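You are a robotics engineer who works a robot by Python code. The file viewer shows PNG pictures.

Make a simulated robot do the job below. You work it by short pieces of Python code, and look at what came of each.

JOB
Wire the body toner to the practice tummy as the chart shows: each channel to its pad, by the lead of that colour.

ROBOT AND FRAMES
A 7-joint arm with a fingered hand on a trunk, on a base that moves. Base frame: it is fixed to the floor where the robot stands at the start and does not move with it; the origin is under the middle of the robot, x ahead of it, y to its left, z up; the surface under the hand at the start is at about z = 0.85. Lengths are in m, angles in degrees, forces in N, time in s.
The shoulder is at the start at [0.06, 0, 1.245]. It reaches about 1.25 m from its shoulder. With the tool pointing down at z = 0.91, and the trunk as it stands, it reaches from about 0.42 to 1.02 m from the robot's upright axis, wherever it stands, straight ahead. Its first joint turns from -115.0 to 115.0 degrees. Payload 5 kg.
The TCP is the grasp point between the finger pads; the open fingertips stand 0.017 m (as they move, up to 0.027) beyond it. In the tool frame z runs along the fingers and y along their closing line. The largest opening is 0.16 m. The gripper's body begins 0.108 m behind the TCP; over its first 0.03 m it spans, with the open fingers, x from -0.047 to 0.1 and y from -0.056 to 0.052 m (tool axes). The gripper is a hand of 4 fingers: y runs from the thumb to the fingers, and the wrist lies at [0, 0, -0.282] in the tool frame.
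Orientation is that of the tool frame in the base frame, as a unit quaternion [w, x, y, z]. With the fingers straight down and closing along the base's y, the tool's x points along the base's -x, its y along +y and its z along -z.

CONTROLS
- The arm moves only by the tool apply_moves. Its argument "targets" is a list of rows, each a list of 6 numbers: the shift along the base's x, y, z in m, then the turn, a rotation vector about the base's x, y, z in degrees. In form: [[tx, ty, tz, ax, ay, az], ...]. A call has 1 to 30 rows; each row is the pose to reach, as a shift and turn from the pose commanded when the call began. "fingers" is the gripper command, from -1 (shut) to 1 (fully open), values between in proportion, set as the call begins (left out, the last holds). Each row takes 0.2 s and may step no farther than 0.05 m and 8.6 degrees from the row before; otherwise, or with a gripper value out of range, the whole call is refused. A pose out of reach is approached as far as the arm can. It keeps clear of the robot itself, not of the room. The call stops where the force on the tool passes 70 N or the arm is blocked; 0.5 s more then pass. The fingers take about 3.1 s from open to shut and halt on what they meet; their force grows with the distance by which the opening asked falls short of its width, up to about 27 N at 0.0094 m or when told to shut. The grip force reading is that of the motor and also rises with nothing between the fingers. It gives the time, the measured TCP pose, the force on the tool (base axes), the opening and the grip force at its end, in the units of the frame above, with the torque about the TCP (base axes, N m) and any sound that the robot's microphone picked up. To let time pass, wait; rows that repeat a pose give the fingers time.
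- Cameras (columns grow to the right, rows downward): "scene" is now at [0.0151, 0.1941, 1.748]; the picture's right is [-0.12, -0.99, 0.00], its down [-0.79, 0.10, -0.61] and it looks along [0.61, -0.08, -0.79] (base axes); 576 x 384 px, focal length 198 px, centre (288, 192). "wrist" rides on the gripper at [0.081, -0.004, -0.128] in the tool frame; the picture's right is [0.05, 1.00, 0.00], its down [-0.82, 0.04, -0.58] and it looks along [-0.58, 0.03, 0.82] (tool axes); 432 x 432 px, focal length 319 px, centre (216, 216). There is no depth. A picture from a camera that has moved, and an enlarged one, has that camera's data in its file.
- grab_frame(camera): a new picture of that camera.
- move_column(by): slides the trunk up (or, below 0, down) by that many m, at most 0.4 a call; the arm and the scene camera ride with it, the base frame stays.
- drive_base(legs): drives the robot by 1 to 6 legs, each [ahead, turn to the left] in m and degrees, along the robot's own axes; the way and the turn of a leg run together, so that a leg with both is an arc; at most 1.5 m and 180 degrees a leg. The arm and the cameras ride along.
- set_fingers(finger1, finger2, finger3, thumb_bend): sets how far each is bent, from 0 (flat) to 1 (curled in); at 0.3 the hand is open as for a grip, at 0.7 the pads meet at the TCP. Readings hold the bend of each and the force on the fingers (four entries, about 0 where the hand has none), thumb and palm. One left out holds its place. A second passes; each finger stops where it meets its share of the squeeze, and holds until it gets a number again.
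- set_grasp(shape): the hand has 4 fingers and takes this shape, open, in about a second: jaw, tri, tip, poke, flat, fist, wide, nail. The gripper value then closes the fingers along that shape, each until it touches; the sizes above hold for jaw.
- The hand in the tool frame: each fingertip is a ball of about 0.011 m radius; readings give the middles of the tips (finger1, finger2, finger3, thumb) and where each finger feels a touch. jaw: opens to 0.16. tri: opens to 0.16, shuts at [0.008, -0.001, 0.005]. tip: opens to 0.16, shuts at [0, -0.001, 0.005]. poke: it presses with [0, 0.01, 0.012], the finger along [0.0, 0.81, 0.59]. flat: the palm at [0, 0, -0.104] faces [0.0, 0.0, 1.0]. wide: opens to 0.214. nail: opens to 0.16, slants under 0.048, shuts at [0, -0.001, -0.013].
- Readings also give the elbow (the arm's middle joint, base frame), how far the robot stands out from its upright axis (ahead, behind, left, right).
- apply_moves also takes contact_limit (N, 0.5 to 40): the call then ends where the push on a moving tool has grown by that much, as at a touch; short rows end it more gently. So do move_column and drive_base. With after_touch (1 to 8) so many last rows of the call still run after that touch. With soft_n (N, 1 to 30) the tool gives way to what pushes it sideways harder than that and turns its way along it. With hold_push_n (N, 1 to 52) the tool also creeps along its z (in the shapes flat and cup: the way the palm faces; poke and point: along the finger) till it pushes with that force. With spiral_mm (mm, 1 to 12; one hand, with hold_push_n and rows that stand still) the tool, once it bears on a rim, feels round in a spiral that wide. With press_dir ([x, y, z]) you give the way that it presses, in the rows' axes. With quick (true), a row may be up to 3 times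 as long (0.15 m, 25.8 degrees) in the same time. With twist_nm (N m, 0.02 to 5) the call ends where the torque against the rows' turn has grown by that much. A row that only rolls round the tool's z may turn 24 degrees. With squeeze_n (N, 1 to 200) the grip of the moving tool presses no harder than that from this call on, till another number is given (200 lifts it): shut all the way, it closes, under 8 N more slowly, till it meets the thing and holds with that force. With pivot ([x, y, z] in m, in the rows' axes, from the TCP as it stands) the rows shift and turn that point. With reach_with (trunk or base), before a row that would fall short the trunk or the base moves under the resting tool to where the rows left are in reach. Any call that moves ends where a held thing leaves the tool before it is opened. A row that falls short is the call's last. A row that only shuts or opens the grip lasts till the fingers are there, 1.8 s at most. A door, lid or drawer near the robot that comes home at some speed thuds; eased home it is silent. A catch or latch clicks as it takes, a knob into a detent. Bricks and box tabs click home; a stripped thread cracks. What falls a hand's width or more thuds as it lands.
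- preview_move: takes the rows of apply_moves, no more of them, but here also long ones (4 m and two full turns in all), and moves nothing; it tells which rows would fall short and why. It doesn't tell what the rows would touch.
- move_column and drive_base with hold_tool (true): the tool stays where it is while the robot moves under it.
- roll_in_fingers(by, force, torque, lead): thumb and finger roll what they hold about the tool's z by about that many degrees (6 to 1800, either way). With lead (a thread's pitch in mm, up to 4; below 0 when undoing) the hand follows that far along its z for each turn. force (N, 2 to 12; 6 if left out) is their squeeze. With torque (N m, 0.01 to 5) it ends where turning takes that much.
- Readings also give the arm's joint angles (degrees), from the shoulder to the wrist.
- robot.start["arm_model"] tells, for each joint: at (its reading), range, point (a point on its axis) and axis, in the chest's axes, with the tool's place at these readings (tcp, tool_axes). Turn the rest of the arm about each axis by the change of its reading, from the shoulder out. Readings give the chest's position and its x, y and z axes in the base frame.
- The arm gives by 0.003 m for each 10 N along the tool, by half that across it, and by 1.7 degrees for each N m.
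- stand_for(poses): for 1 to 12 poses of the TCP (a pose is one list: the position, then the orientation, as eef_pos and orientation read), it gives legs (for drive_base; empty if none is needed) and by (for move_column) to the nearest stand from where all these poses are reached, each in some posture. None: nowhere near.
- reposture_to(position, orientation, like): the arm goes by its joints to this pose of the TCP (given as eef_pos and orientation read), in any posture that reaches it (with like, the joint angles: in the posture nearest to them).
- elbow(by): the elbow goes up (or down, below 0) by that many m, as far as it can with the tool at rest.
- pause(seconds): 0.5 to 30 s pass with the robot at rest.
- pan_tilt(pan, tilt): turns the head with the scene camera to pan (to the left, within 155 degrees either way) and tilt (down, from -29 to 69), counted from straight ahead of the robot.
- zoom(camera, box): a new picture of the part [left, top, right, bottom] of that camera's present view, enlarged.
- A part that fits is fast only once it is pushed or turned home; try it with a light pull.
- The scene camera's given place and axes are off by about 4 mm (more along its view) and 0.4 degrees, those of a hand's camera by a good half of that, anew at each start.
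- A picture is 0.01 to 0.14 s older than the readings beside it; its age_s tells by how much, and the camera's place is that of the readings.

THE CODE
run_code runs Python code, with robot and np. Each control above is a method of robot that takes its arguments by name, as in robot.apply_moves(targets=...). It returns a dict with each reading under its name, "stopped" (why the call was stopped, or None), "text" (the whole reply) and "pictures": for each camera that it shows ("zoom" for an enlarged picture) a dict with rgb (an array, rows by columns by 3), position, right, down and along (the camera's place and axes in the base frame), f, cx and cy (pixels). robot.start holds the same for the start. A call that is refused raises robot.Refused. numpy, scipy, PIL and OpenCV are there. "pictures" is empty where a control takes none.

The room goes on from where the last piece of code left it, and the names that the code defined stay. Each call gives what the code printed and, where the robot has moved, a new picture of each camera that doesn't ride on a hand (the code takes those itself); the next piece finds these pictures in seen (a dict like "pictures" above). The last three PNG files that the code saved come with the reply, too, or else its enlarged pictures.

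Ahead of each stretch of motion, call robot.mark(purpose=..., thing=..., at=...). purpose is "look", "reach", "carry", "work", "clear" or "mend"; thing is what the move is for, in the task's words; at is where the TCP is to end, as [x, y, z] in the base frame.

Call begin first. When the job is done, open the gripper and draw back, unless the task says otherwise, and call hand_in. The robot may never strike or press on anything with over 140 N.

Request:
begin()

```text
The code runs in /workdir/runs/start0.
clock: 0.0
eef_pos: [0.6362, 0.0443, 1.192]
orientation: [-0.001, -0.001, 1.0, 0.0]
wrist_force: [-1.0, 0.4, 0.5]
torque: [-0.01, -0.02, 0.01]
opening: 0.1603
finger_force: 0.0
shape: jaw
bend: [0.3, 0.3, 0.3, 0.3]
finger forces: [0.0, 0.0, 0.1, 0.0, 0.0, 0.0]
fingertips: [[0.0298, 0.0898, 0.0069], [0.0004, 0.0899, 0.0072], [-0.0295, 0.0896, 0.0063], [0.0004, -0.0916, 0.0041]]
joint angles: [10.9, 17.1, 18.2, 110.1, -6.6, 53.8, -79.5]
elbow: [0.2447, -0.0219, 1.7113]
trunk travel left (down, up): [-0.6, 0.39]
robot x, y, heading: [-0.0003, 0.0023, 0.2]
stands out: [0.696, 0.31, 0.35, 0.35]
chest position: [-0.0, 0.0, 1.2444]
chest axes: [[1.0, 0.0, -0.0001], [0.0, 1.0, -0.0001], [0.0001, 0.0001, 1.0]]
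head pan, tilt: [-7.1, 52.3]
at 0 s; pictures: scene
```

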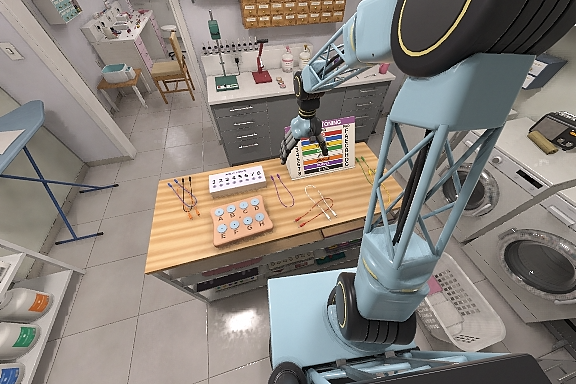

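```python
from PIL import Image
import json
print(robot.start.keys())
def sv(p,name,scale=1):
    im=Image.fromarray(np.asarray(p['rgb']).astype(np.uint8))
    if scale!=1: im=im.resize((int(im.width*scale),int(im.height*scale)),Image.LANCZOS)
    im.save(name)
z1=robot.zoom(camera='scene',box=[275,105,371,185]); 
p=z1['pictures']['zoom']; print({k:(v if k!='rgb' else v.shape) for k,v in p.items()})
z2=robot.zoom(camera='scene',box=[195,160,291,256])
z3=robot.zoom(camera='scene',box=[140,130,420,290])
```

```text
dict_keys(['stopped', 'text', 'clock', 'eef_pos', 'orientation', 'wrist_force', 'torque', 'opening', 'finger_force', 'shape', 'bend', 'finger forces', 'fingertips', 'joint angles', 'elbow', 'trunk travel left (down, up)', 'robot x, y, heading', 'stands out', 'chest position', 'chest axes', 'head pan, tilt', 'pictures', 'arm_model'])
{'position': array([0.0151, 0.1941, 1.748 ]), 'right': array([-1.229e-01, -9.924e-01,  1.000e-04]), 'down': array([-0.7856,  0.0973, -0.611 ]), 'along': array([ 0.6064, -0.0752, -0.7916]), 'f': 952.0, 'cx': 120.0, 'cy': 417.6, 'age_s': 0.041, 'rgb': (384, 576, 3)}
at 0 s; pictures: 002_zoom.png, 003_zoom.png, 004_zoom.png
```

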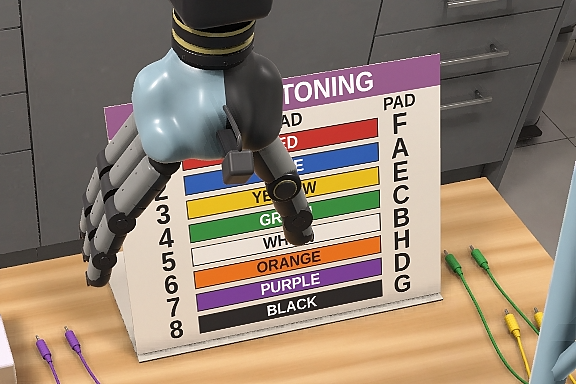

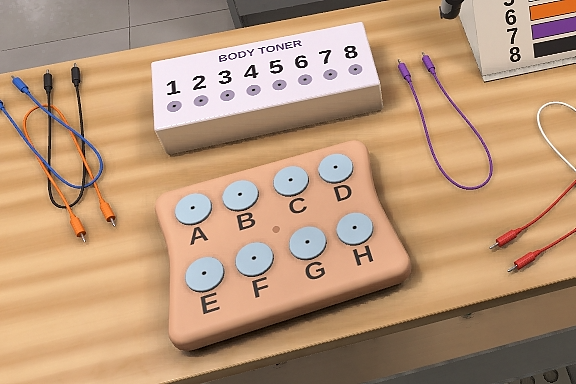

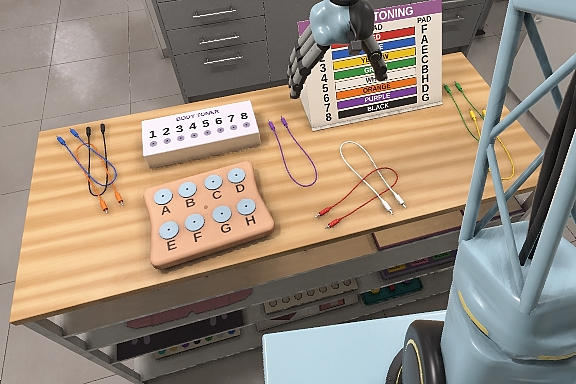

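```python
print(robot.start['arm_model'])
w=robot.grab_frame(camera='wrist'); pw=w['pictures']['wrist']; print({k:(v if k!='rgb' else v.shape) for k,v in pw.items()})
sv(pw,'w0.png',2)
z1=robot.zoom(camera='scene',box=[150,170,222,222]); sv(z1['pictures']['zoom'],'a.png',1.5)
z2=robot.zoom(camera='scene',box=[264,168,354,232]); sv(z2['pictures']['zoom'],'b.png',1.5)
```

```text
{'at': [10.88, 17.08, 18.21, 110.05, -6.58, 53.84, -79.54], 'range': [[-112.0, 112.0], [-18.0, 155.0], [-147.0, 147.0], [2.0, 147.0], [-164.0, 164.0], [-115.0, 115.0], [-172.0, 172.0]], 'point': [[0.0599, -0.0001, -0.0999], [0.0599, -0.0001, 0.0001], [0.1031, -0.0084, 0.1432], [0.245, -0.022, 0.4652], [0.3879, -0.0006, 0.4129], [0.6367, 0.0452, 0.2281], [0.6367, 0.0451, 0.1581]], 'axis': [[0.0001, 0.0001, -1.0], [0.1888, 0.982, 0.0001], [0.2884, -0.0555, 0.9559], [-0.114, 0.9892, 0.0919], [0.7941, 0.1463, -0.5899], [-0.1816, 0.9834, -0.0007], [0.0004, -0.0006, -1.0]], 'slides': [False, False, False, False, False, False, False], 'tcp': [0.6368, 0.045, -0.0537], 'tool_axes': [[-1.0, 0.0, -0.0004], [0.0, 1.0, -0.0006], [0.0004, -0.0006, -1.0]]}
{'position': array([0.5566, 0.0416, 1.3192]), 'right': array([-0.0504,  0.9988, -0.0038]), 'down': array([0.8148, 0.0432, 0.5782]), 'along': array([ 0.5775,  0.026 , -0.8159]), 'f': 318.6, 'cx': 216.0, 'cy': 216.0, 'age_s': 0.023, 'rgb': (432, 432, 3)}
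at 0 s; pictures: w0.png, a.png, b.png
```

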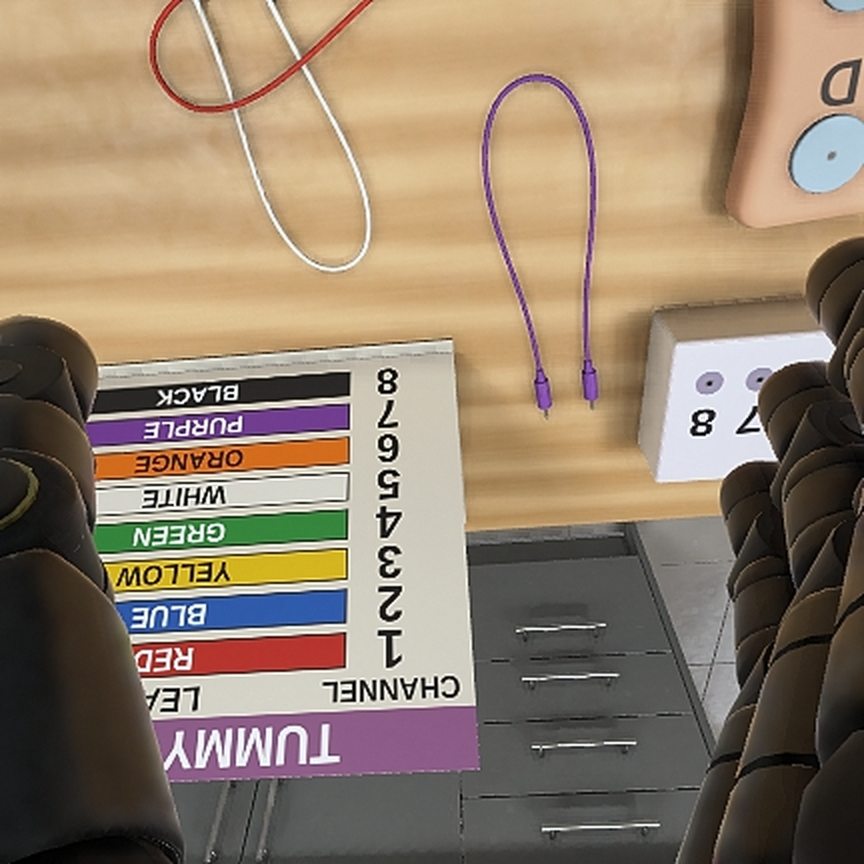

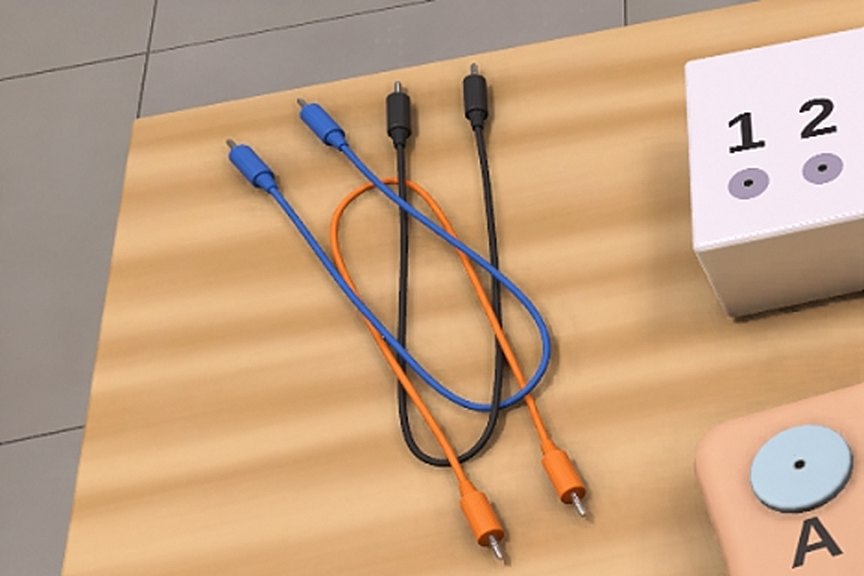

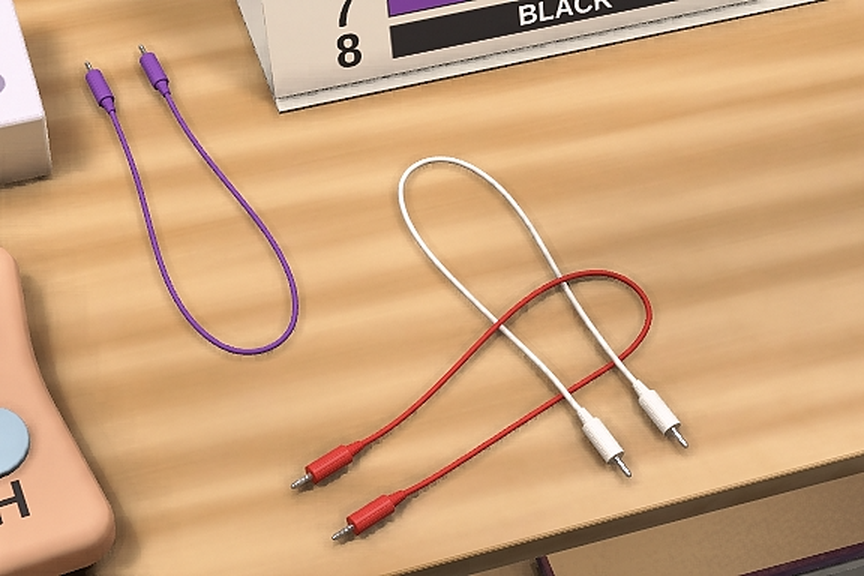

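```python
import cv2
from scipy.spatial.transform import Rotation as Ro
np.set_printoptions(precision=4,suppress=True,linewidth=160)
def ray(p,u,v):
    d=np.array(p['along'])+np.array(p['right'])*(u-p['cx'])/p['f']+np.array(p['down'])*(v-p['cy'])/p['f']
    return np.array(p['position']),d/np.linalg.norm(d)
def hit(p,u,v,z):
    o,d=ray(p,u,v); return o+d*(z-o[2])/d[2]
def proj(p,X):
    d=np.asarray(X)-np.array(p['position']); a=d@np.array(p['along'])
    return np.stack([p['cx']+p['f']*(d@np.array(p['right']))/a,p['cy']+p['f']*(d@np.array(p['down']))/a],-1)
def tri(rays):
    A=np.zeros((3,3));b=np.zeros(3)
    for o,d in rays:
        M=np.eye(3)-np.outer(d,d);A+=M;b+=M@o
    X=np.linalg.solve(A,b)
    return X,[float(np.linalg.norm(np.cross(X-o,d))) for o,d in rays]
def zoom(cam,box):
    return robot.zoom(camera=cam,box=[float(b) for b in box])['pictures']['zoom']
def zat(cam,X,half,base=None):
    p=base or robot.grab_frame(camera=cam)['pictures'][cam]
    u,v=proj(p,X)
    hw=half*1.5 if cam=='scene' else half
    return zoom(cam,[u-hw,v-half,u+hw,v+half])
ps0=robot.start['pictures']['scene']
zt=zoom('scene',[205,160,271,204]); sv(zt,'a.png',2)
zp=zoom('scene',[204,196,282,248]); sv(zp,'b.png',2)
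zw=zoom('wrist',[252,130,432,250]); sv(zw,'c.png',2)
for z in (zt,zp,zw): print(z['rgb'].shape,z['f'],z['cx'],z['cy'])
```

```text
(384, 576, 3) 1730.8 724.4 279.3
(384, 576, 3) 1464.6 620.3 -29.5
(432, 432, 3) 764.7 -86.4 278.4
at 0 s; pictures: a.png, b.png, c.png
```

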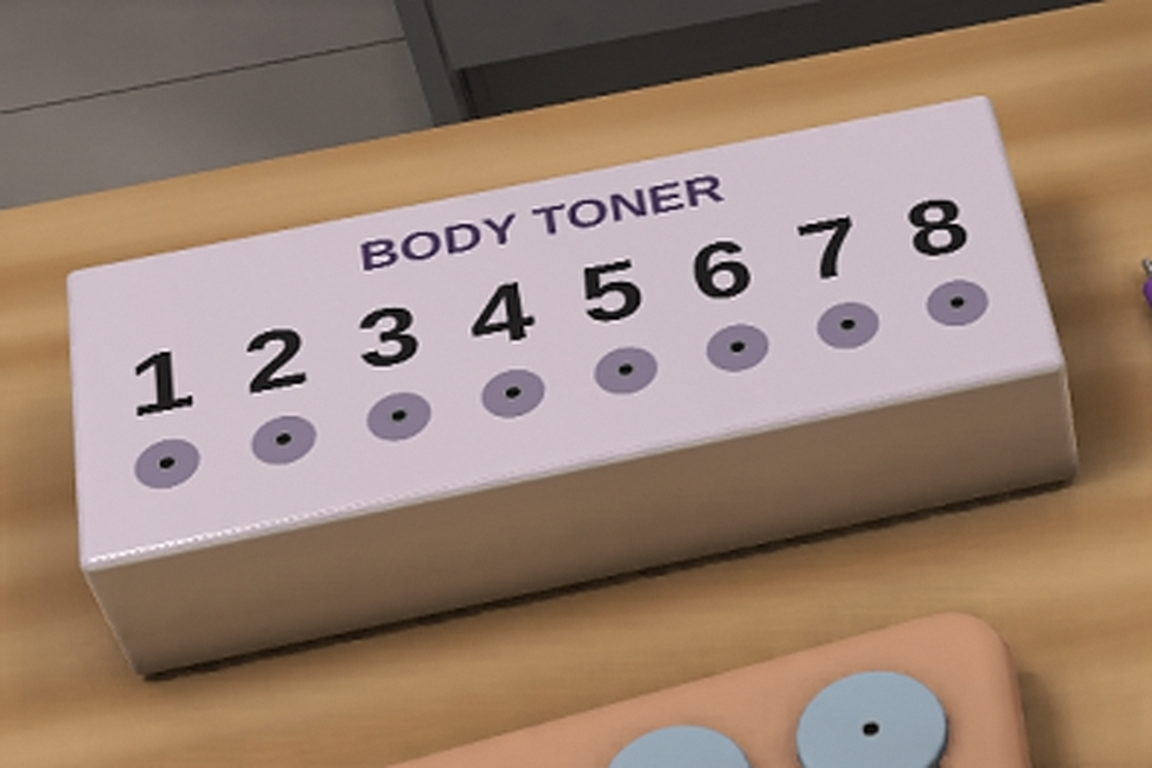

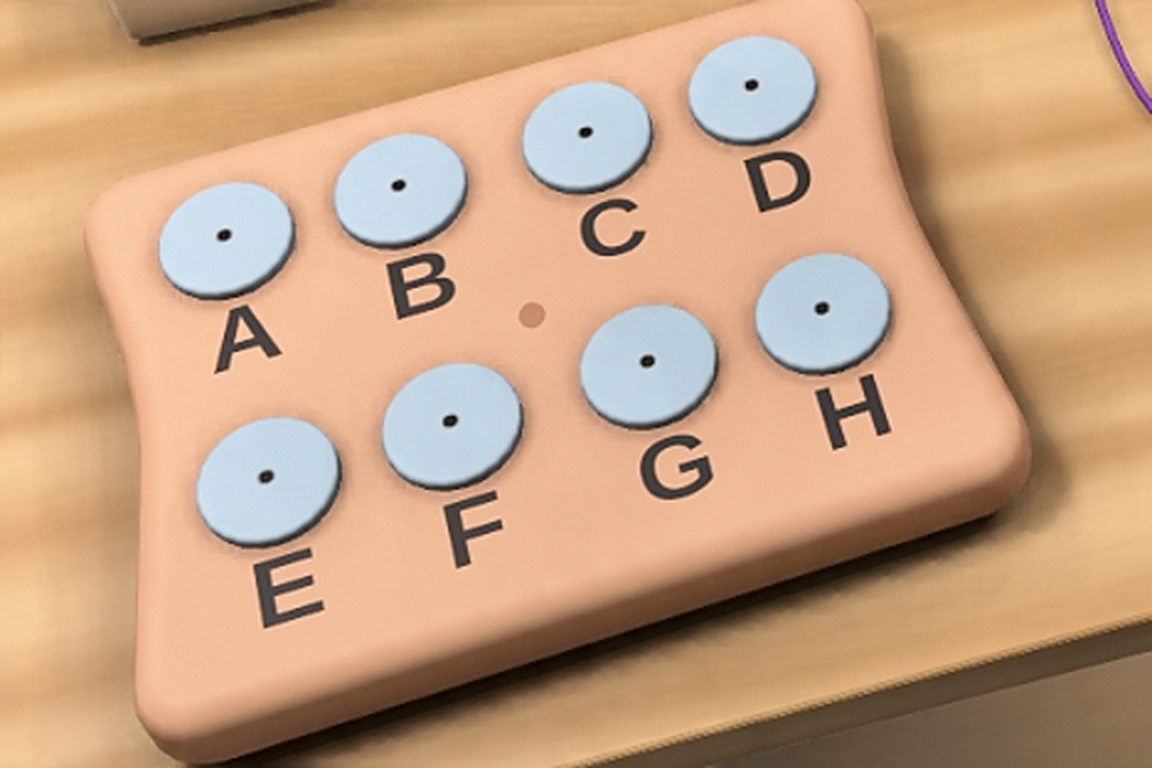

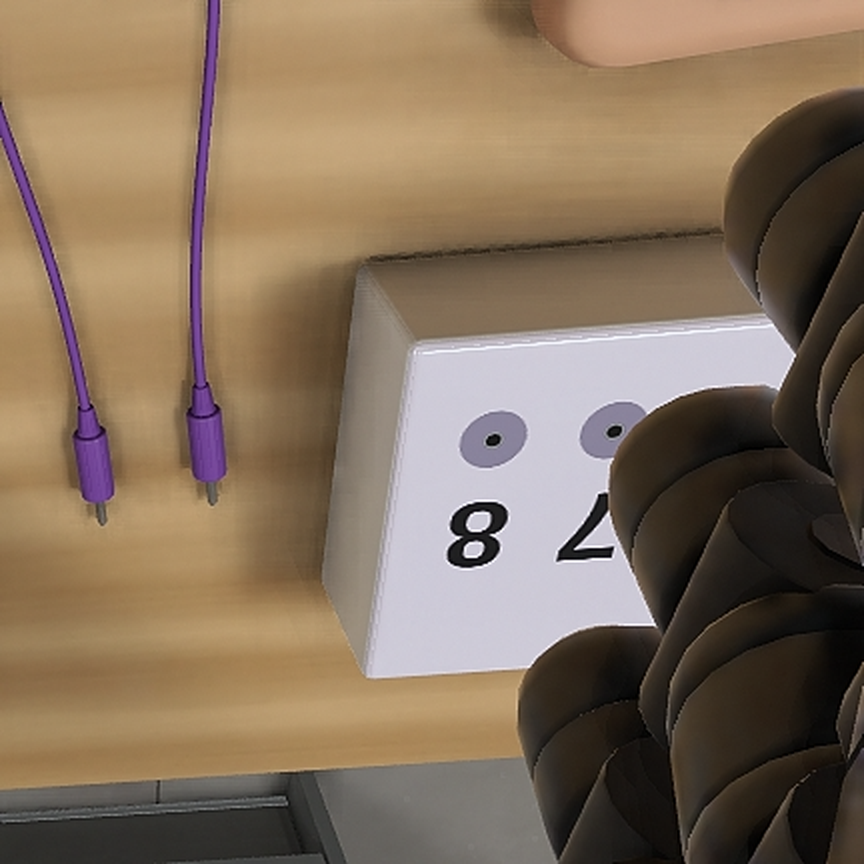

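```python
def R2(p,u,v,s=2): return ray(p,u/s,v/s)
print('8',tri([R2(zt,957,302),R2(zw,493,440)]))
print('7',tri([R2(zt,847,324),R2(zw,614,431)]))
print('D',tri([R2(zp,751,85),R2(pw,831,156)]))
print('toner corner top',tri([R2(zt,1061,362),R2(zw,412,346)]))
print('toner corner bot',tri([R2(zt,1076,474),R2(zw,360,263)]))
zb=z2['pictures']['zoom']
print('purple pin L',tri([R2(zb,87,62,1.5),R2(zw,212,505)]))
print('purple pin R',tri([R2(zb,140,45,1.5),R2(zw,102,525)]))
print('purple rear L',tri([R2(zb,113,113,1.5),R2(zw,200,385)]))
print('purple rear R',tri([R2(zb,167,96,1.5),R2(zw,85,407)]))
zc=zoom('scene',[345,140,417,220]); sv(zc,'a.png',2)
zd=zoom('wrist',[255,165,315,225]); sv(zd,'b.png',2)
```

```text
8 (array([0.7942, 0.2622, 0.8993]), [0.002873435508553386, 0.0028734355085535614])
7 (array([0.7877, 0.2981, 0.901 ]), [0.0030908880935473265, 0.003090888093547182])
D (array([0.6333, 0.2955, 0.8872]), [0.00197606360253065, 0.001976063602530582])
toner corner top (array([0.7651, 0.2295, 0.8965]), [0.0018939543856447427, 0.00189395438564474])
toner corner bot (array([0.7639, 0.2293, 0.8394]), [0.0014835785506936826, 0.001483578550693707])
purple pin L (array([0.8653, 0.1995, 0.8342]), [0.002796380087155245, 0.0027963800871550273])
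purple pin R (array([0.8808, 0.1611, 0.8291]), [0.0020889420800089273, 0.002088942080009165])
purple rear L (array([0.8148, 0.1852, 0.8351]), [0.0021847879708426442, 0.0021847879708431074])
purple rear R (array([0.8293, 0.1469, 0.8301]), [0.0016004920281873487, 0.0016004920281871475])
at 0 s; pictures: a.png, b.png
```

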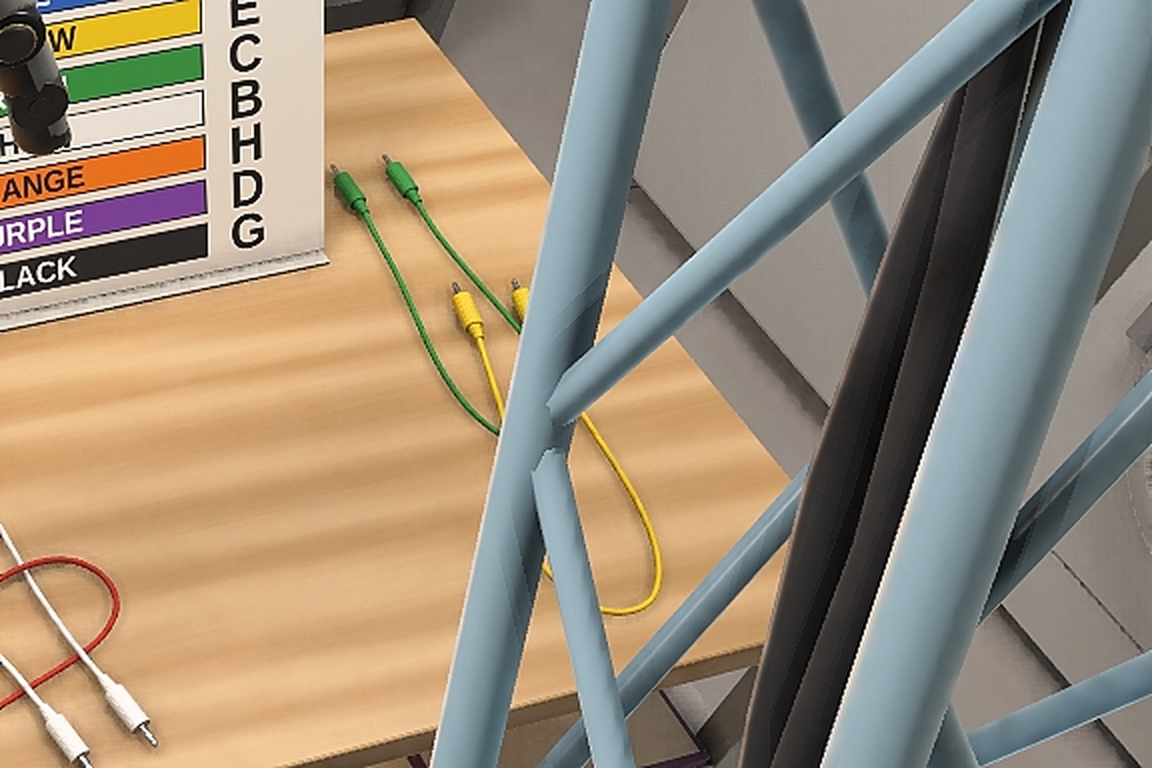

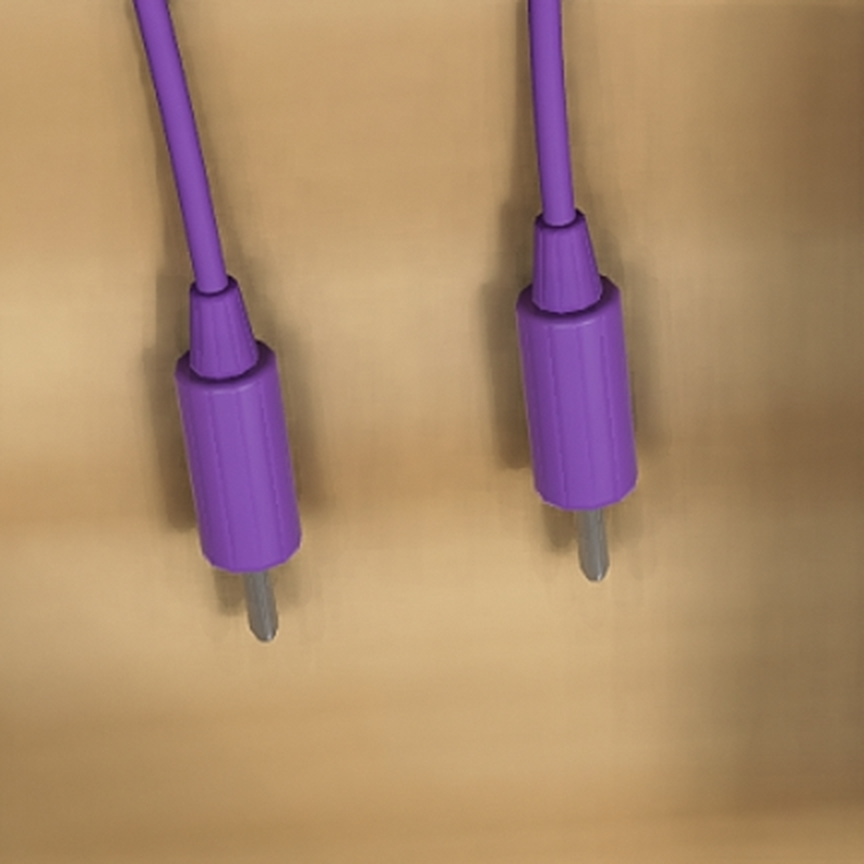

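```python
tiles=[]
for x0 in range(135,420,64):
    for y0 in range(130,280,42):
        tiles.append(zoom('scene',[x0,y0,x0+72,y0+48]))
def ortho(pics,z,xr,yr,res=0.001):
    xs=np.arange(xr[1],xr[0],-res); ys=np.arange(yr[1],yr[0],-res)
    X,Y=np.meshgrid(xs,ys,indexing='ij'); P=np.stack([X,Y,np.full_like(X,z)],-1)
    out=np.zeros(X.shape+(3,),np.uint8)
    for p in pics:
        uv=proj(p,P).astype(np.float32); h,w=p['rgb'].shape[:2]
        m=(uv[...,0]>1)&(uv[...,0]<w-2)&(uv[...,1]>1)&(uv[...,1]<h-2)
        im=cv2.remap(np.asarray(p['rgb']).astype(np.uint8),uv[...,0]-.5,uv[...,1]-.5,cv2.INTER_CUBIC)
        out[m]=im[m]
    return out
def grid(out,xr,yr,res,step=0.1):
    out=out.copy()
    for x in np.arange(np.ceil(xr[0]/step)*step,xr[1],step):
        r=int((xr[1]-x)/res); cv2.line(out,(0,r),(out.shape[1],r),(0,0,0),1); cv2.putText(out,'%.2f'%x,(2,r-2),0,0.45,(0,0,255),1)
    for y in np.arange(np.ceil(yr[0]/step)*step,yr[1],step):
        c=int((yr[1]-y)/res); cv2.line(out,(c,0),(c,out.shape[0]),(0,0,0),1); cv2.putText(out,'%.2f'%y,(c+2,12),0,0.45,(0,0,255),1)
    return out
xr=(0.35,1.05);yr=(-0.65,0.9)
Image.fromarray(grid(ortho(tiles,0.85,xr,yr,0.001),xr,yr,0.001)).save('a.png')
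ton=[(167,463),(283,439),(399,415),(513,393),(625,370),(737,347),(847,324),(957,302)]
pads=dict(A=(224,235),B=(398,185),C=(585,132),D=(751,85),E=(266,477),F=(450,421),G=(647,361),H=(821,308))
for i,(u,v) in enumerate(ton): print(i+1,hit(zt,u/2,v/2,0.91))
for k,(u,v) in pads.items(): print(k,hit(zp,u/2,v/2,0.895))
for z in (0.84,0.85,0.86):
  print(z,[hit(zd,u/2,v/2,z) for u,v in [(598,580),(587,490),(568,300),(558,218),(518,315),(622,305)]])
```

```text
1 [0.7437 0.5073 0.91  ]
2 [0.7491 0.4721 0.91  ]
3 [0.7547 0.4366 0.91  ]
4 [0.7595 0.4012 0.91  ]
5 [0.7648 0.3661 0.91  ]
6 [0.7702 0.3307 0.91  ]
7 [0.7758 0.2955 0.91  ]
8 [0.781  0.2599 0.91  ]
A [0.5853 0.4731 0.895 ]
B [0.5986 0.4152 0.895 ]
C [0.6129 0.3513 0.895 ]
D [0.6259 0.2932 0.895 ]
E [0.4905 0.4517 0.895 ]
F [0.5037 0.3936 0.895 ]
G [0.5183 0.3298 0.895 ]
H [0.5315 0.2719 0.895 ]
0.84 [array([0.8645, 0.2003, 0.84  ]), array([0.8514, 0.1964, 0.84  ]), array([0.8249, 0.1888, 0.84  ]), array([0.8139, 0.1855, 0.84  ]), array([0.8272, 0.1833, 0.84  ]), array([0.8252, 0.1954, 0.84  ])]
0.85 [array([0.8581, 0.197 , 0.85  ]), array([0.8453, 0.1931, 0.85  ]), array([0.8193, 0.1858, 0.85  ]), array([0.8085, 0.1825, 0.85  ]), array([0.8216, 0.1803, 0.85  ]), array([0.8196, 0.1922, 0.85  ])]
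0.86 [array([0.8516, 0.1937, 0.86  ]), array([0.8391, 0.1899, 0.86  ]), array([0.8137, 0.1827, 0.86  ]), array([0.8031, 0.1795, 0.86  ]), array([0.8159, 0.1773, 0.86  ]), array([0.814, 0.189, 0.86 ])]
at 0 s; pictures: a.png
```

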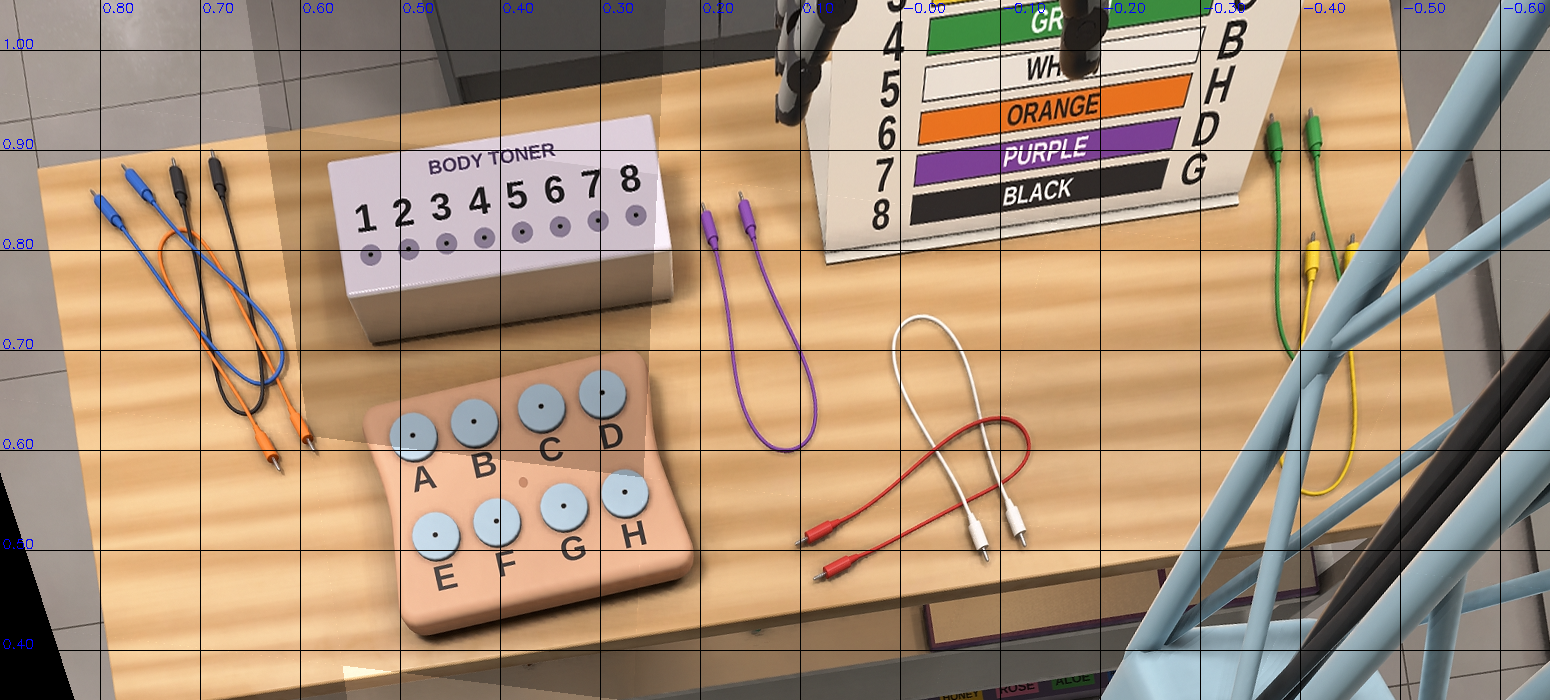

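```python
za=zoom('scene',[302,188,338,212]); sv(za,'a.png',1.5)
zb2=zoom('scene',[165,175,213,207]); sv(zb2,'b.png',1.5)
robot.mark(purpose='reach',thing='red lead, first plug',at=[0.49,0.06,0.86])
r=robot.set_grasp(shape='nail'); print(r['text'])
z=zoom('scene',[260,85,365,175]); sv(z,'c.png',1.5)
```

```text
clock: 0.9
eef_pos: [0.6362, 0.0443, 1.192]
orientation: [-0.001, -0.001, 1.0, 0.0]
wrist_force: [-0.2, -0.2, -0.3]
torque: [0.02, -0.01, 0.01]
opening: 0.1603
finger_force: 0.2
shape: nail
bend: [0.06, 0.3, 0.06, 0.25]
finger forces: [0.0, 0.1, 0.1, 0.0, 0.0, 0.0]
fingertips: [[0.0298, 0.1175, -0.009], [0.0004, 0.0899, 0.0072], [-0.0305, 0.1181, -0.0099], [-0.0007, -0.0927, 0.004]]
joint angles: [10.9, 17.1, 18.2, 110.1, -6.6, 53.8, -79.5]
elbow: [0.2447, -0.0219, 1.7113]
trunk travel left (down, up): [-0.6, 0.39]
robot x, y, heading: [-0.0003, 0.0023, 0.2]
stands out: [0.696, 0.31, 0.35, 0.35]
chest position: [-0.0, 0.0, 1.2444]
chest axes: [[1.0, 0.0, -0.0001], [0.0, 1.0, -0.0001], [0.0001, 0.0001, 1.0]]
head pan, tilt: [-7.1, 52.3]
at 1 s; pictures: scene, a.png, b.png, c.png
```

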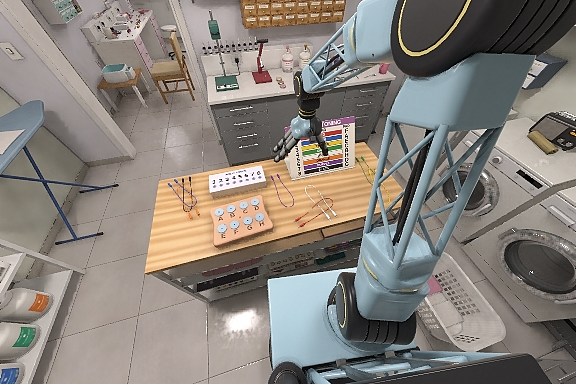

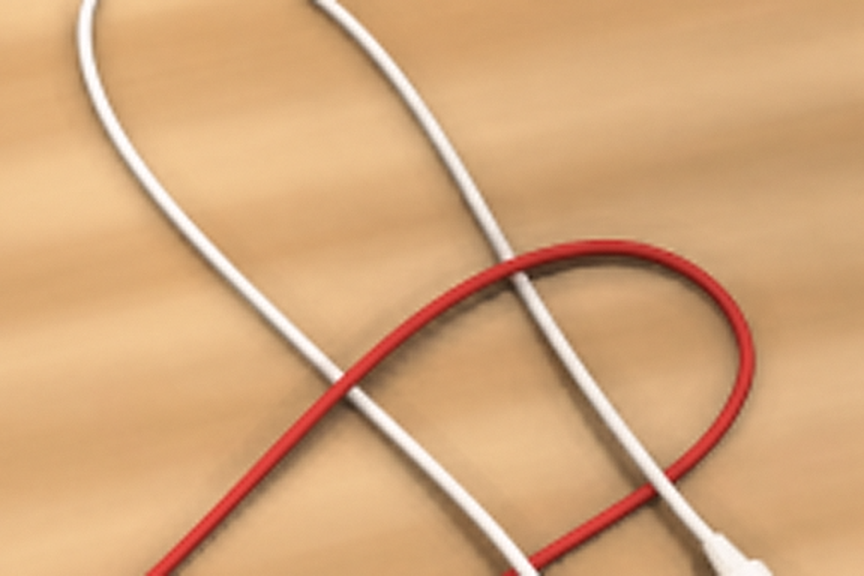

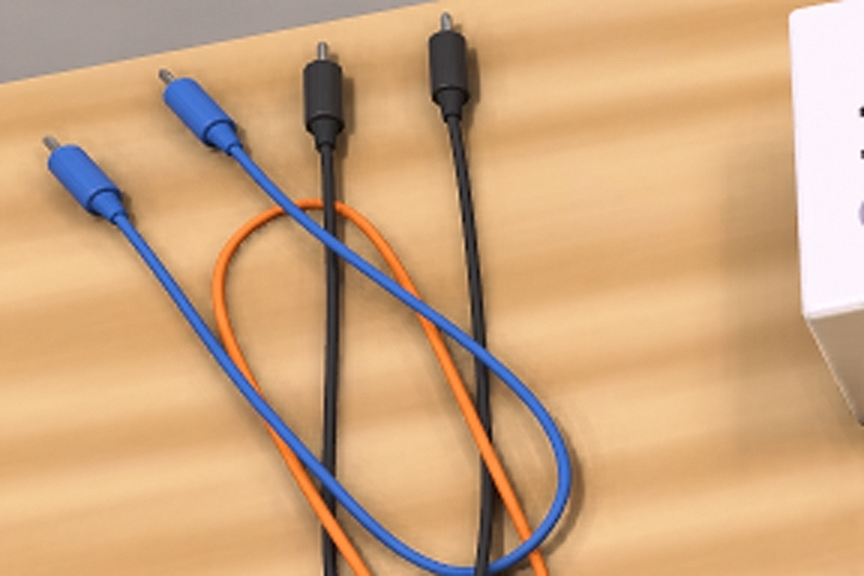

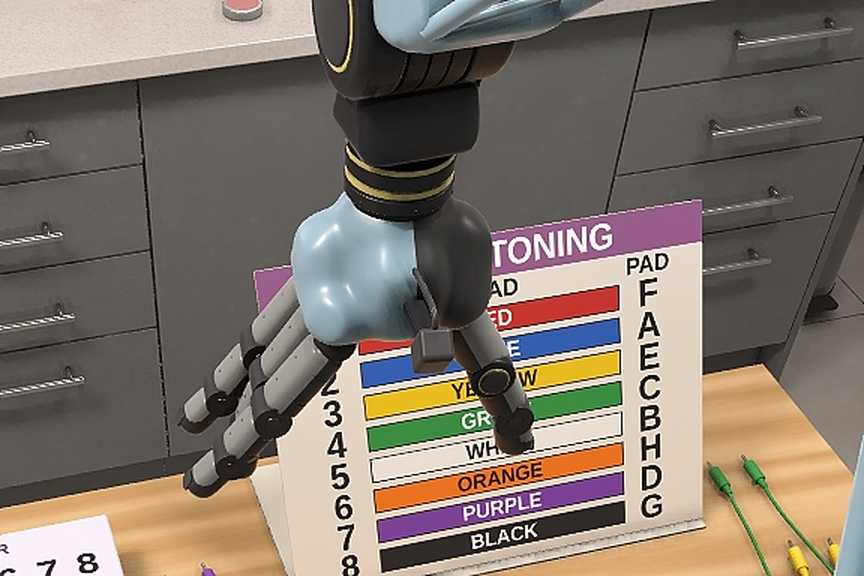

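```python
robot.mark(purpose='reach',thing='red lead, first plug',at=[0.49,0.06,0.86])
r=robot.apply_moves(targets=[[-0.012*k,0,-0.008*k,0,0,0] for k in range(1,11)],fingers=-0.72); print(r['text'])
pw=robot.grab_frame(camera='wrist')['pictures']['wrist']; sv(pw,'a.png',2)
z=zat('scene',np.array(r['eef_pos'])+[0,0.02,0.04],36); sv(z,'b.png',2)
```

```text
clock: 3.5
eef_pos: [0.5179, 0.0457, 1.1106]
orientation: [0.0, -0.001, 1.0, -0.001]
wrist_force: [0.2, 0.7, 0.0]
torque: [0.01, 0.0, -0.04]
opening: 0.0381
finger_force: 0.0
shape: nail
bend: [0.01, 0.69, 0.01, 0.44]
finger forces: [0.1, 0.1, 0.0, 0.0, 0.0, 0.1]
fingertips: [[0.0303, 0.1253, -0.0147], [-0.0007, 0.0235, -0.0122], [-0.0306, 0.1253, -0.0157], [0.0002, -0.0335, -0.0152]]
joint angles: [11.2, 11.7, 18.5, 130.4, -6.0, 38.6, -78.4]
elbow: [0.2026, -0.015, 1.7288]
joints allow a turn about the tool's z of: [320.0, -150.0]
trunk travel left (down, up): [-0.6, 0.39]
robot x, y, heading: [-0.0003, 0.0023, 0.2]
stands out: [0.579, 0.31, 0.35, 0.35]
chest position: [-0.0001, 0.0, 1.2444]
chest axes: [[1.0, 0.0, 0.0], [0.0, 1.0, -0.0001], [0.0, 0.0001, 1.0]]
head pan, tilt: [-7.1, 52.3]
at 4 s; pictures: scene, a.png, b.png
```

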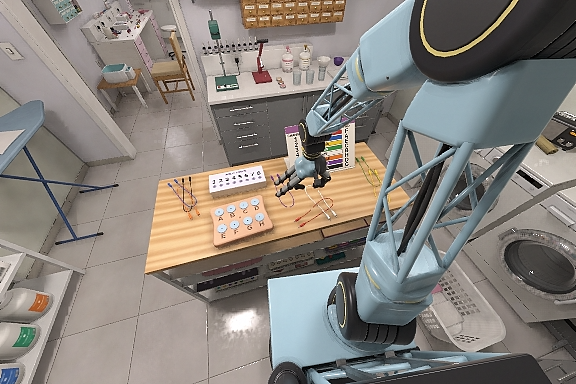

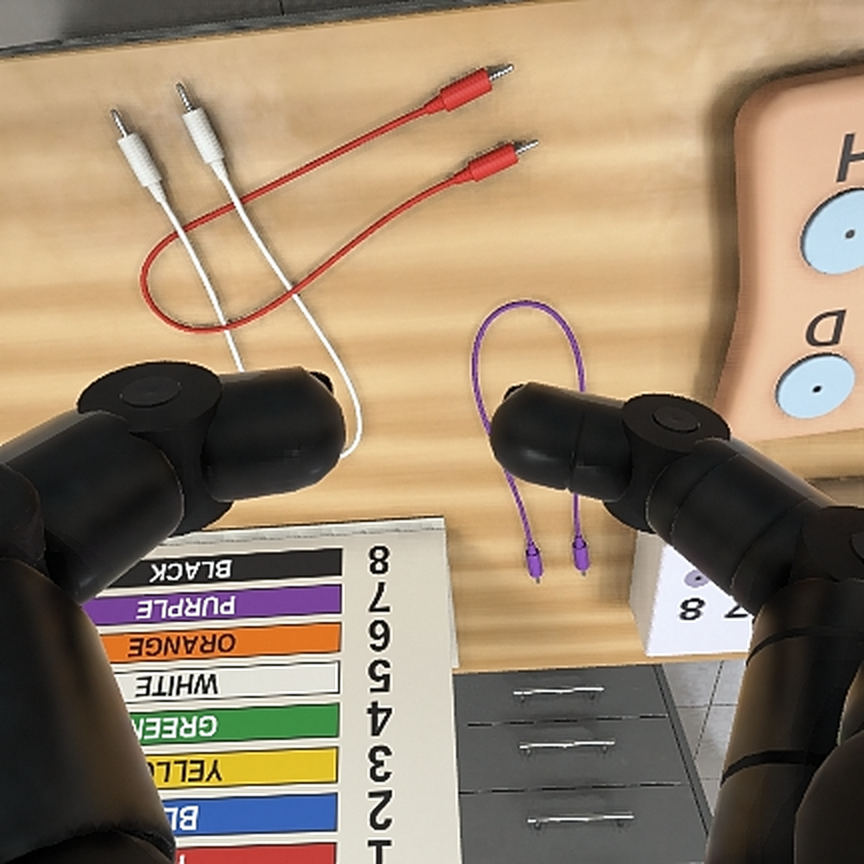

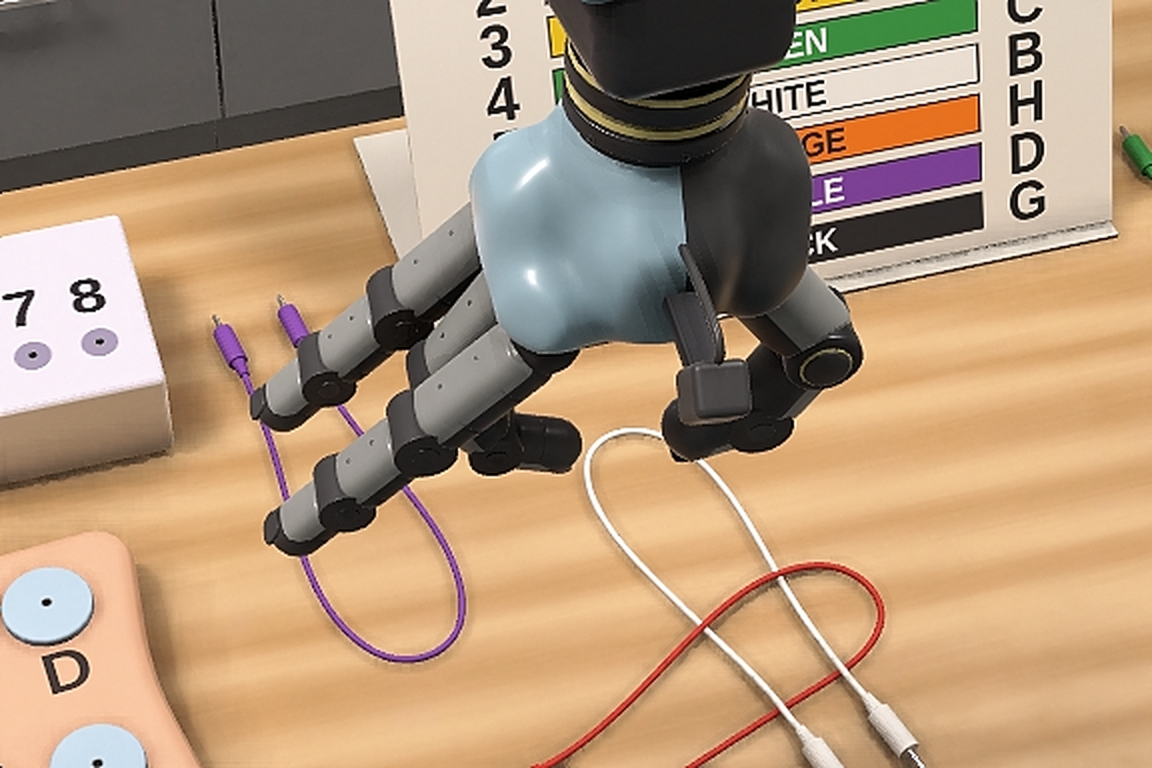

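```python
pw1=pw; st1=r
zw8=zoom('wrist',[315,255,387,327]); zwD=zoom('wrist',[360,95,432,215])
zwr=zoom('wrist',[205,20,277,92]); zwp=zoom('wrist',[245,245,317,317])
def tile(ps,name,s=1,cols=2):
    ims=[np.asarray(Image.fromarray(np.asarray(p['rgb'] if isinstance(p,dict) else p).astype(np.uint8))) for p in ps]
    ims=[cv2.resize(i,None,fx=s,fy=s,interpolation=cv2.INTER_CUBIC) for i in ims]
    H=max(i.shape[0] for i in ims);W=max(i.shape[1] for i in ims)
    rows=(len(ims)+cols-1)//cols
    out=np.zeros((H*rows,W*cols,3),np.uint8)
    for k,i in enumerate(ims): out[(k//cols)*H:(k//cols)*H+i.shape[0],(k%cols)*W:(k%cols)*W+i.shape[1]]=i
    Image.fromarray(out).save(name)
sv(zwr,'a.png',2); sv(zwp,'b.png',2); tile([zw8,zwD],'c.png',2)
print(pw1['position'],pw1['along'])
```

```text
[0.4365 0.0416 1.2408] [ 0.5763  0.0309 -0.8167]
at 4 s; pictures: a.png, b.png, c.png
```

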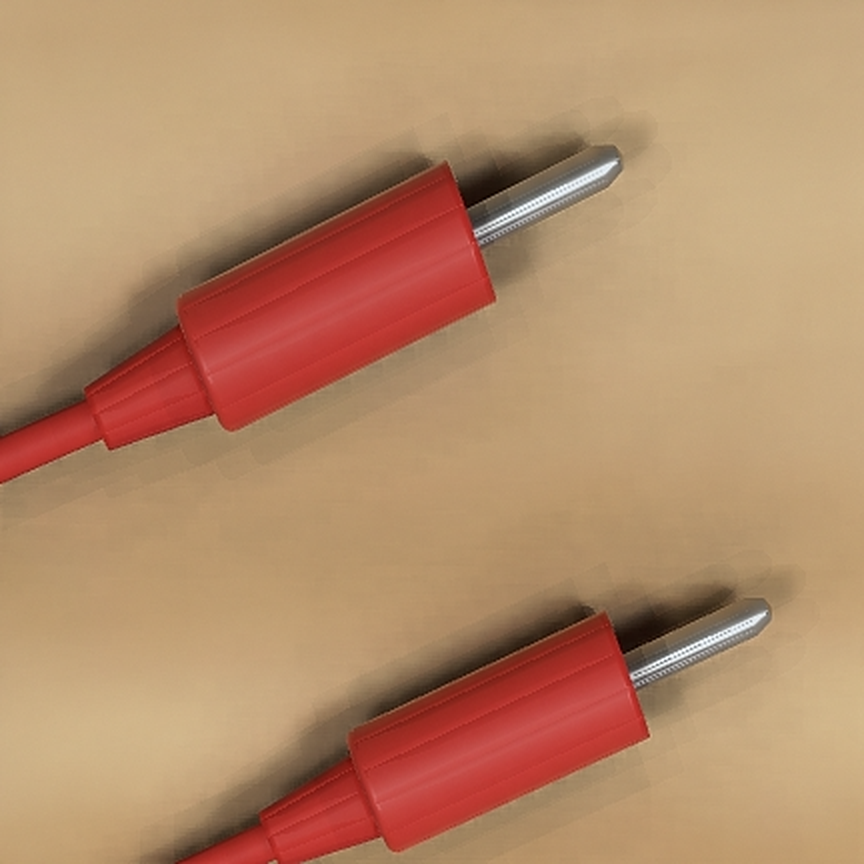

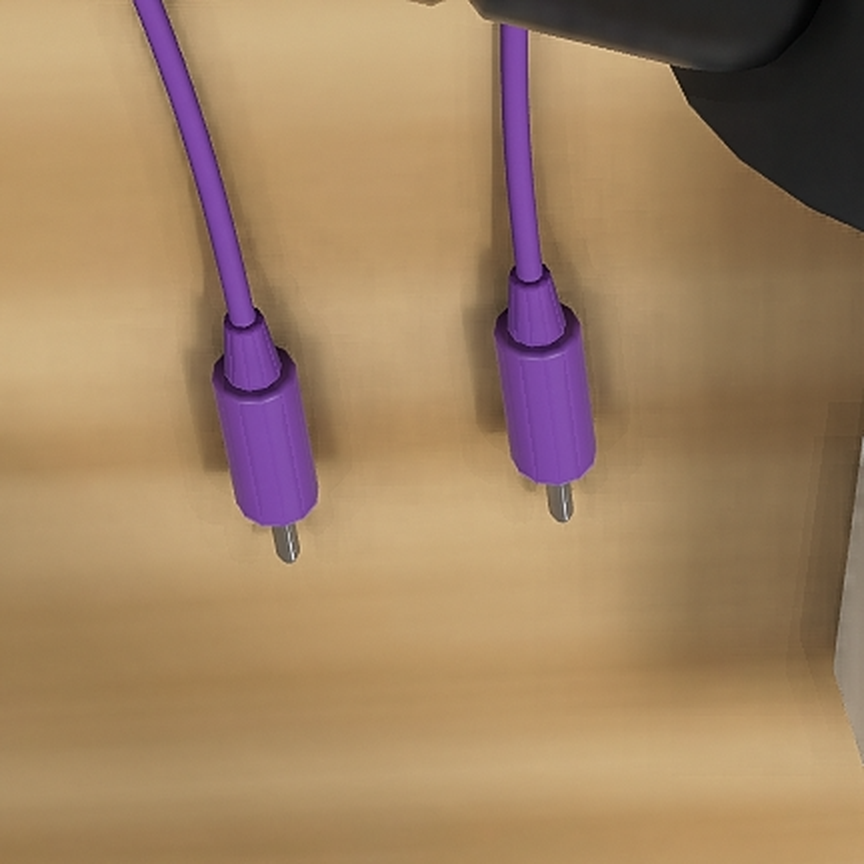

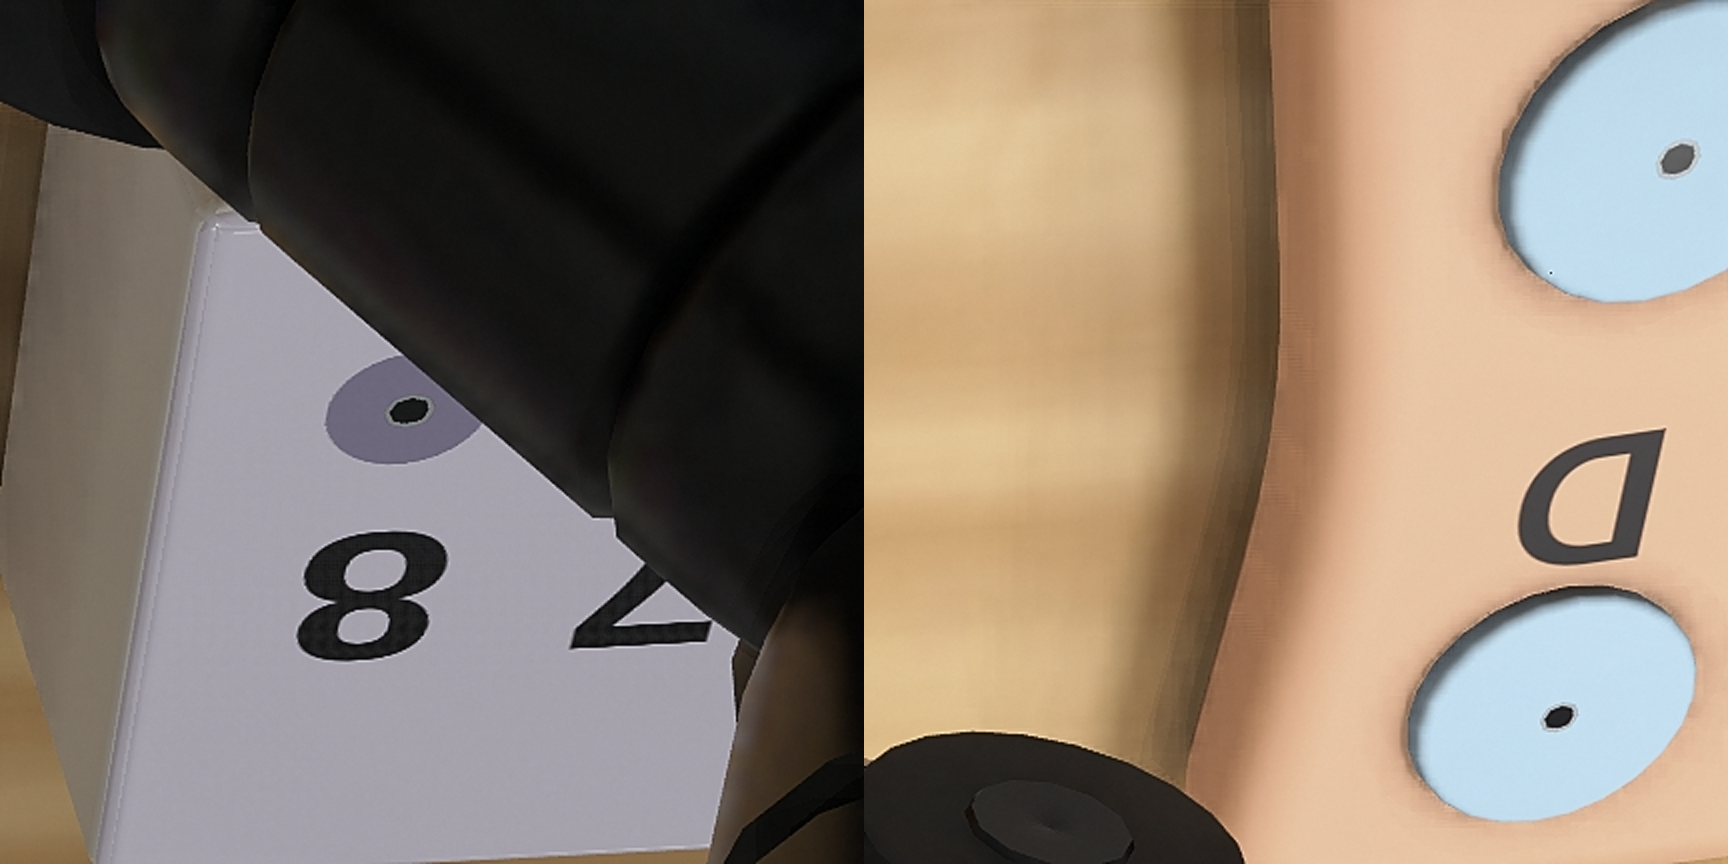

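```python
pw0=w['pictures']['wrist']
print('8',tri([R2(zw,493,440),R2(zw8,409,411)]))
print('D',tri([R2(pw0,831,156),R2(zwD,1559-864,717)]))
print('pur L boot',tri([R2(zd,559,217),R2(zwp,530,274)]))
print('pur R boot',tri([R2(zd,213,286),R2(zwp,243,320)]))
print('pur L pin',tri([R2(zd,596,574),R2(zwp,562,515)]))
print('pur R pin',tri([R2(zd,264,634),R2(zwp,289,556)]))
for z in (0.856,):
  P=[hit(zwr,u/2,v/2,z) for u,v in [(621,156),(470,231),(203,364),(97,418),(446,161),(496,300),(770,606),(628,675),(371,792)]]
  for p in P: print(p)
  print('pin',np.linalg.norm(P[0]-P[1]),'body',np.linalg.norm(P[1]-P[2]),'boot',np.linalg.norm(P[2]-P[3]),'dia',np.linalg.norm(P[4]-P[5]))
am=robot.start['arm_model']
J0=np.array(am['at']);JP=np.array(am['point']);JA=np.array(am['axis']);JA/=np.linalg.norm(JA,axis=1)[:,None];JR=np.array(am['range'])
T0=np.array(am['tcp']);R0=np.array(am['tool_axes']).T
def rod(a,t):
    K=np.array([[0,-a[2],a[1]],[a[2],0,-a[0]],[-a[1],a[0],0]]);return np.eye(3)+np.sin(t)*K+(1-np.cos(t))*K@K
def fk(q,chest=(0,0,1.2444),jac=False):
    R=np.eye(3);t=np.array(chest,float);ps=[];ax=[]
    for i in range(7):
        ps.append(R@JP[i]+t);ax.append(R@JA[i])
        Ri=rod(JA[i],np.radians(q[i]-J0[i]));t=R@(JP[i]-Ri@JP[i])+t;R=R@Ri
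    p=R@T0+t;Rt=R@R0
    if jac:
        ps=np.array(ps);ax=np.array(ax)
        return p,Rt,np.vstack([np.cross(ax,p-ps).T,ax.T]),ps
    return p,Rt
print(fk(st1['joint angles']),st1['eef_pos'])
print(np.linalg.norm(JP[3]-JP[1]),np.linalg.norm(JP[5]-JP[3]))
```

```text
8 (array([0.7867, 0.2567, 0.9171]), [0.001477914899717951, 0.0014779148997179797])
D (array([0.6324, 0.2928, 0.8977]), [0.0015222368058824456, 0.0015222368058822777])
pur L boot (array([0.8026, 0.1808, 0.8606]), [0.0013824515003599959, 0.0013824515003600054])
pur R boot (array([0.8136, 0.1429, 0.8606]), [0.0012449278978612424, 0.0012449278978612479])
pur L pin (array([0.8507, 0.1947, 0.8602]), [0.001388401406044542, 0.0013884014060445513])
pur R pin (array([0.8611, 0.1563, 0.8606]), [0.0014354099087565207, 0.0014354099087564543])
[0.4703 0.0861 0.856 ]
[0.4768 0.0734 0.856 ]
[0.4886 0.0505 0.856 ]
[0.4936 0.0412 0.856 ]
[0.4716 0.0708 0.856 ]
[0.4821 0.0763 0.856 ]
[0.5059 0.1046 0.856 ]
[0.5126 0.0922 0.856 ]
[0.5243 0.069  0.856 ]
pin 0.014172831489778088 body 0.02577794890723267 boot 0.010534459492226894 dia 0.011913919753603933
(array([0.5171, 0.0457, 1.1101]), array([[-1.    , -0.0005,  0.0008],
       [-0.0005,  1.    , -0.0007],
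       [-0.0008, -0.0007, -1.    ]])) [0.5179, 0.0457, 1.1106]
0.5010585095575166 0.4627754747174919
at 4 s; pictures: none, as the robot has not moved
```

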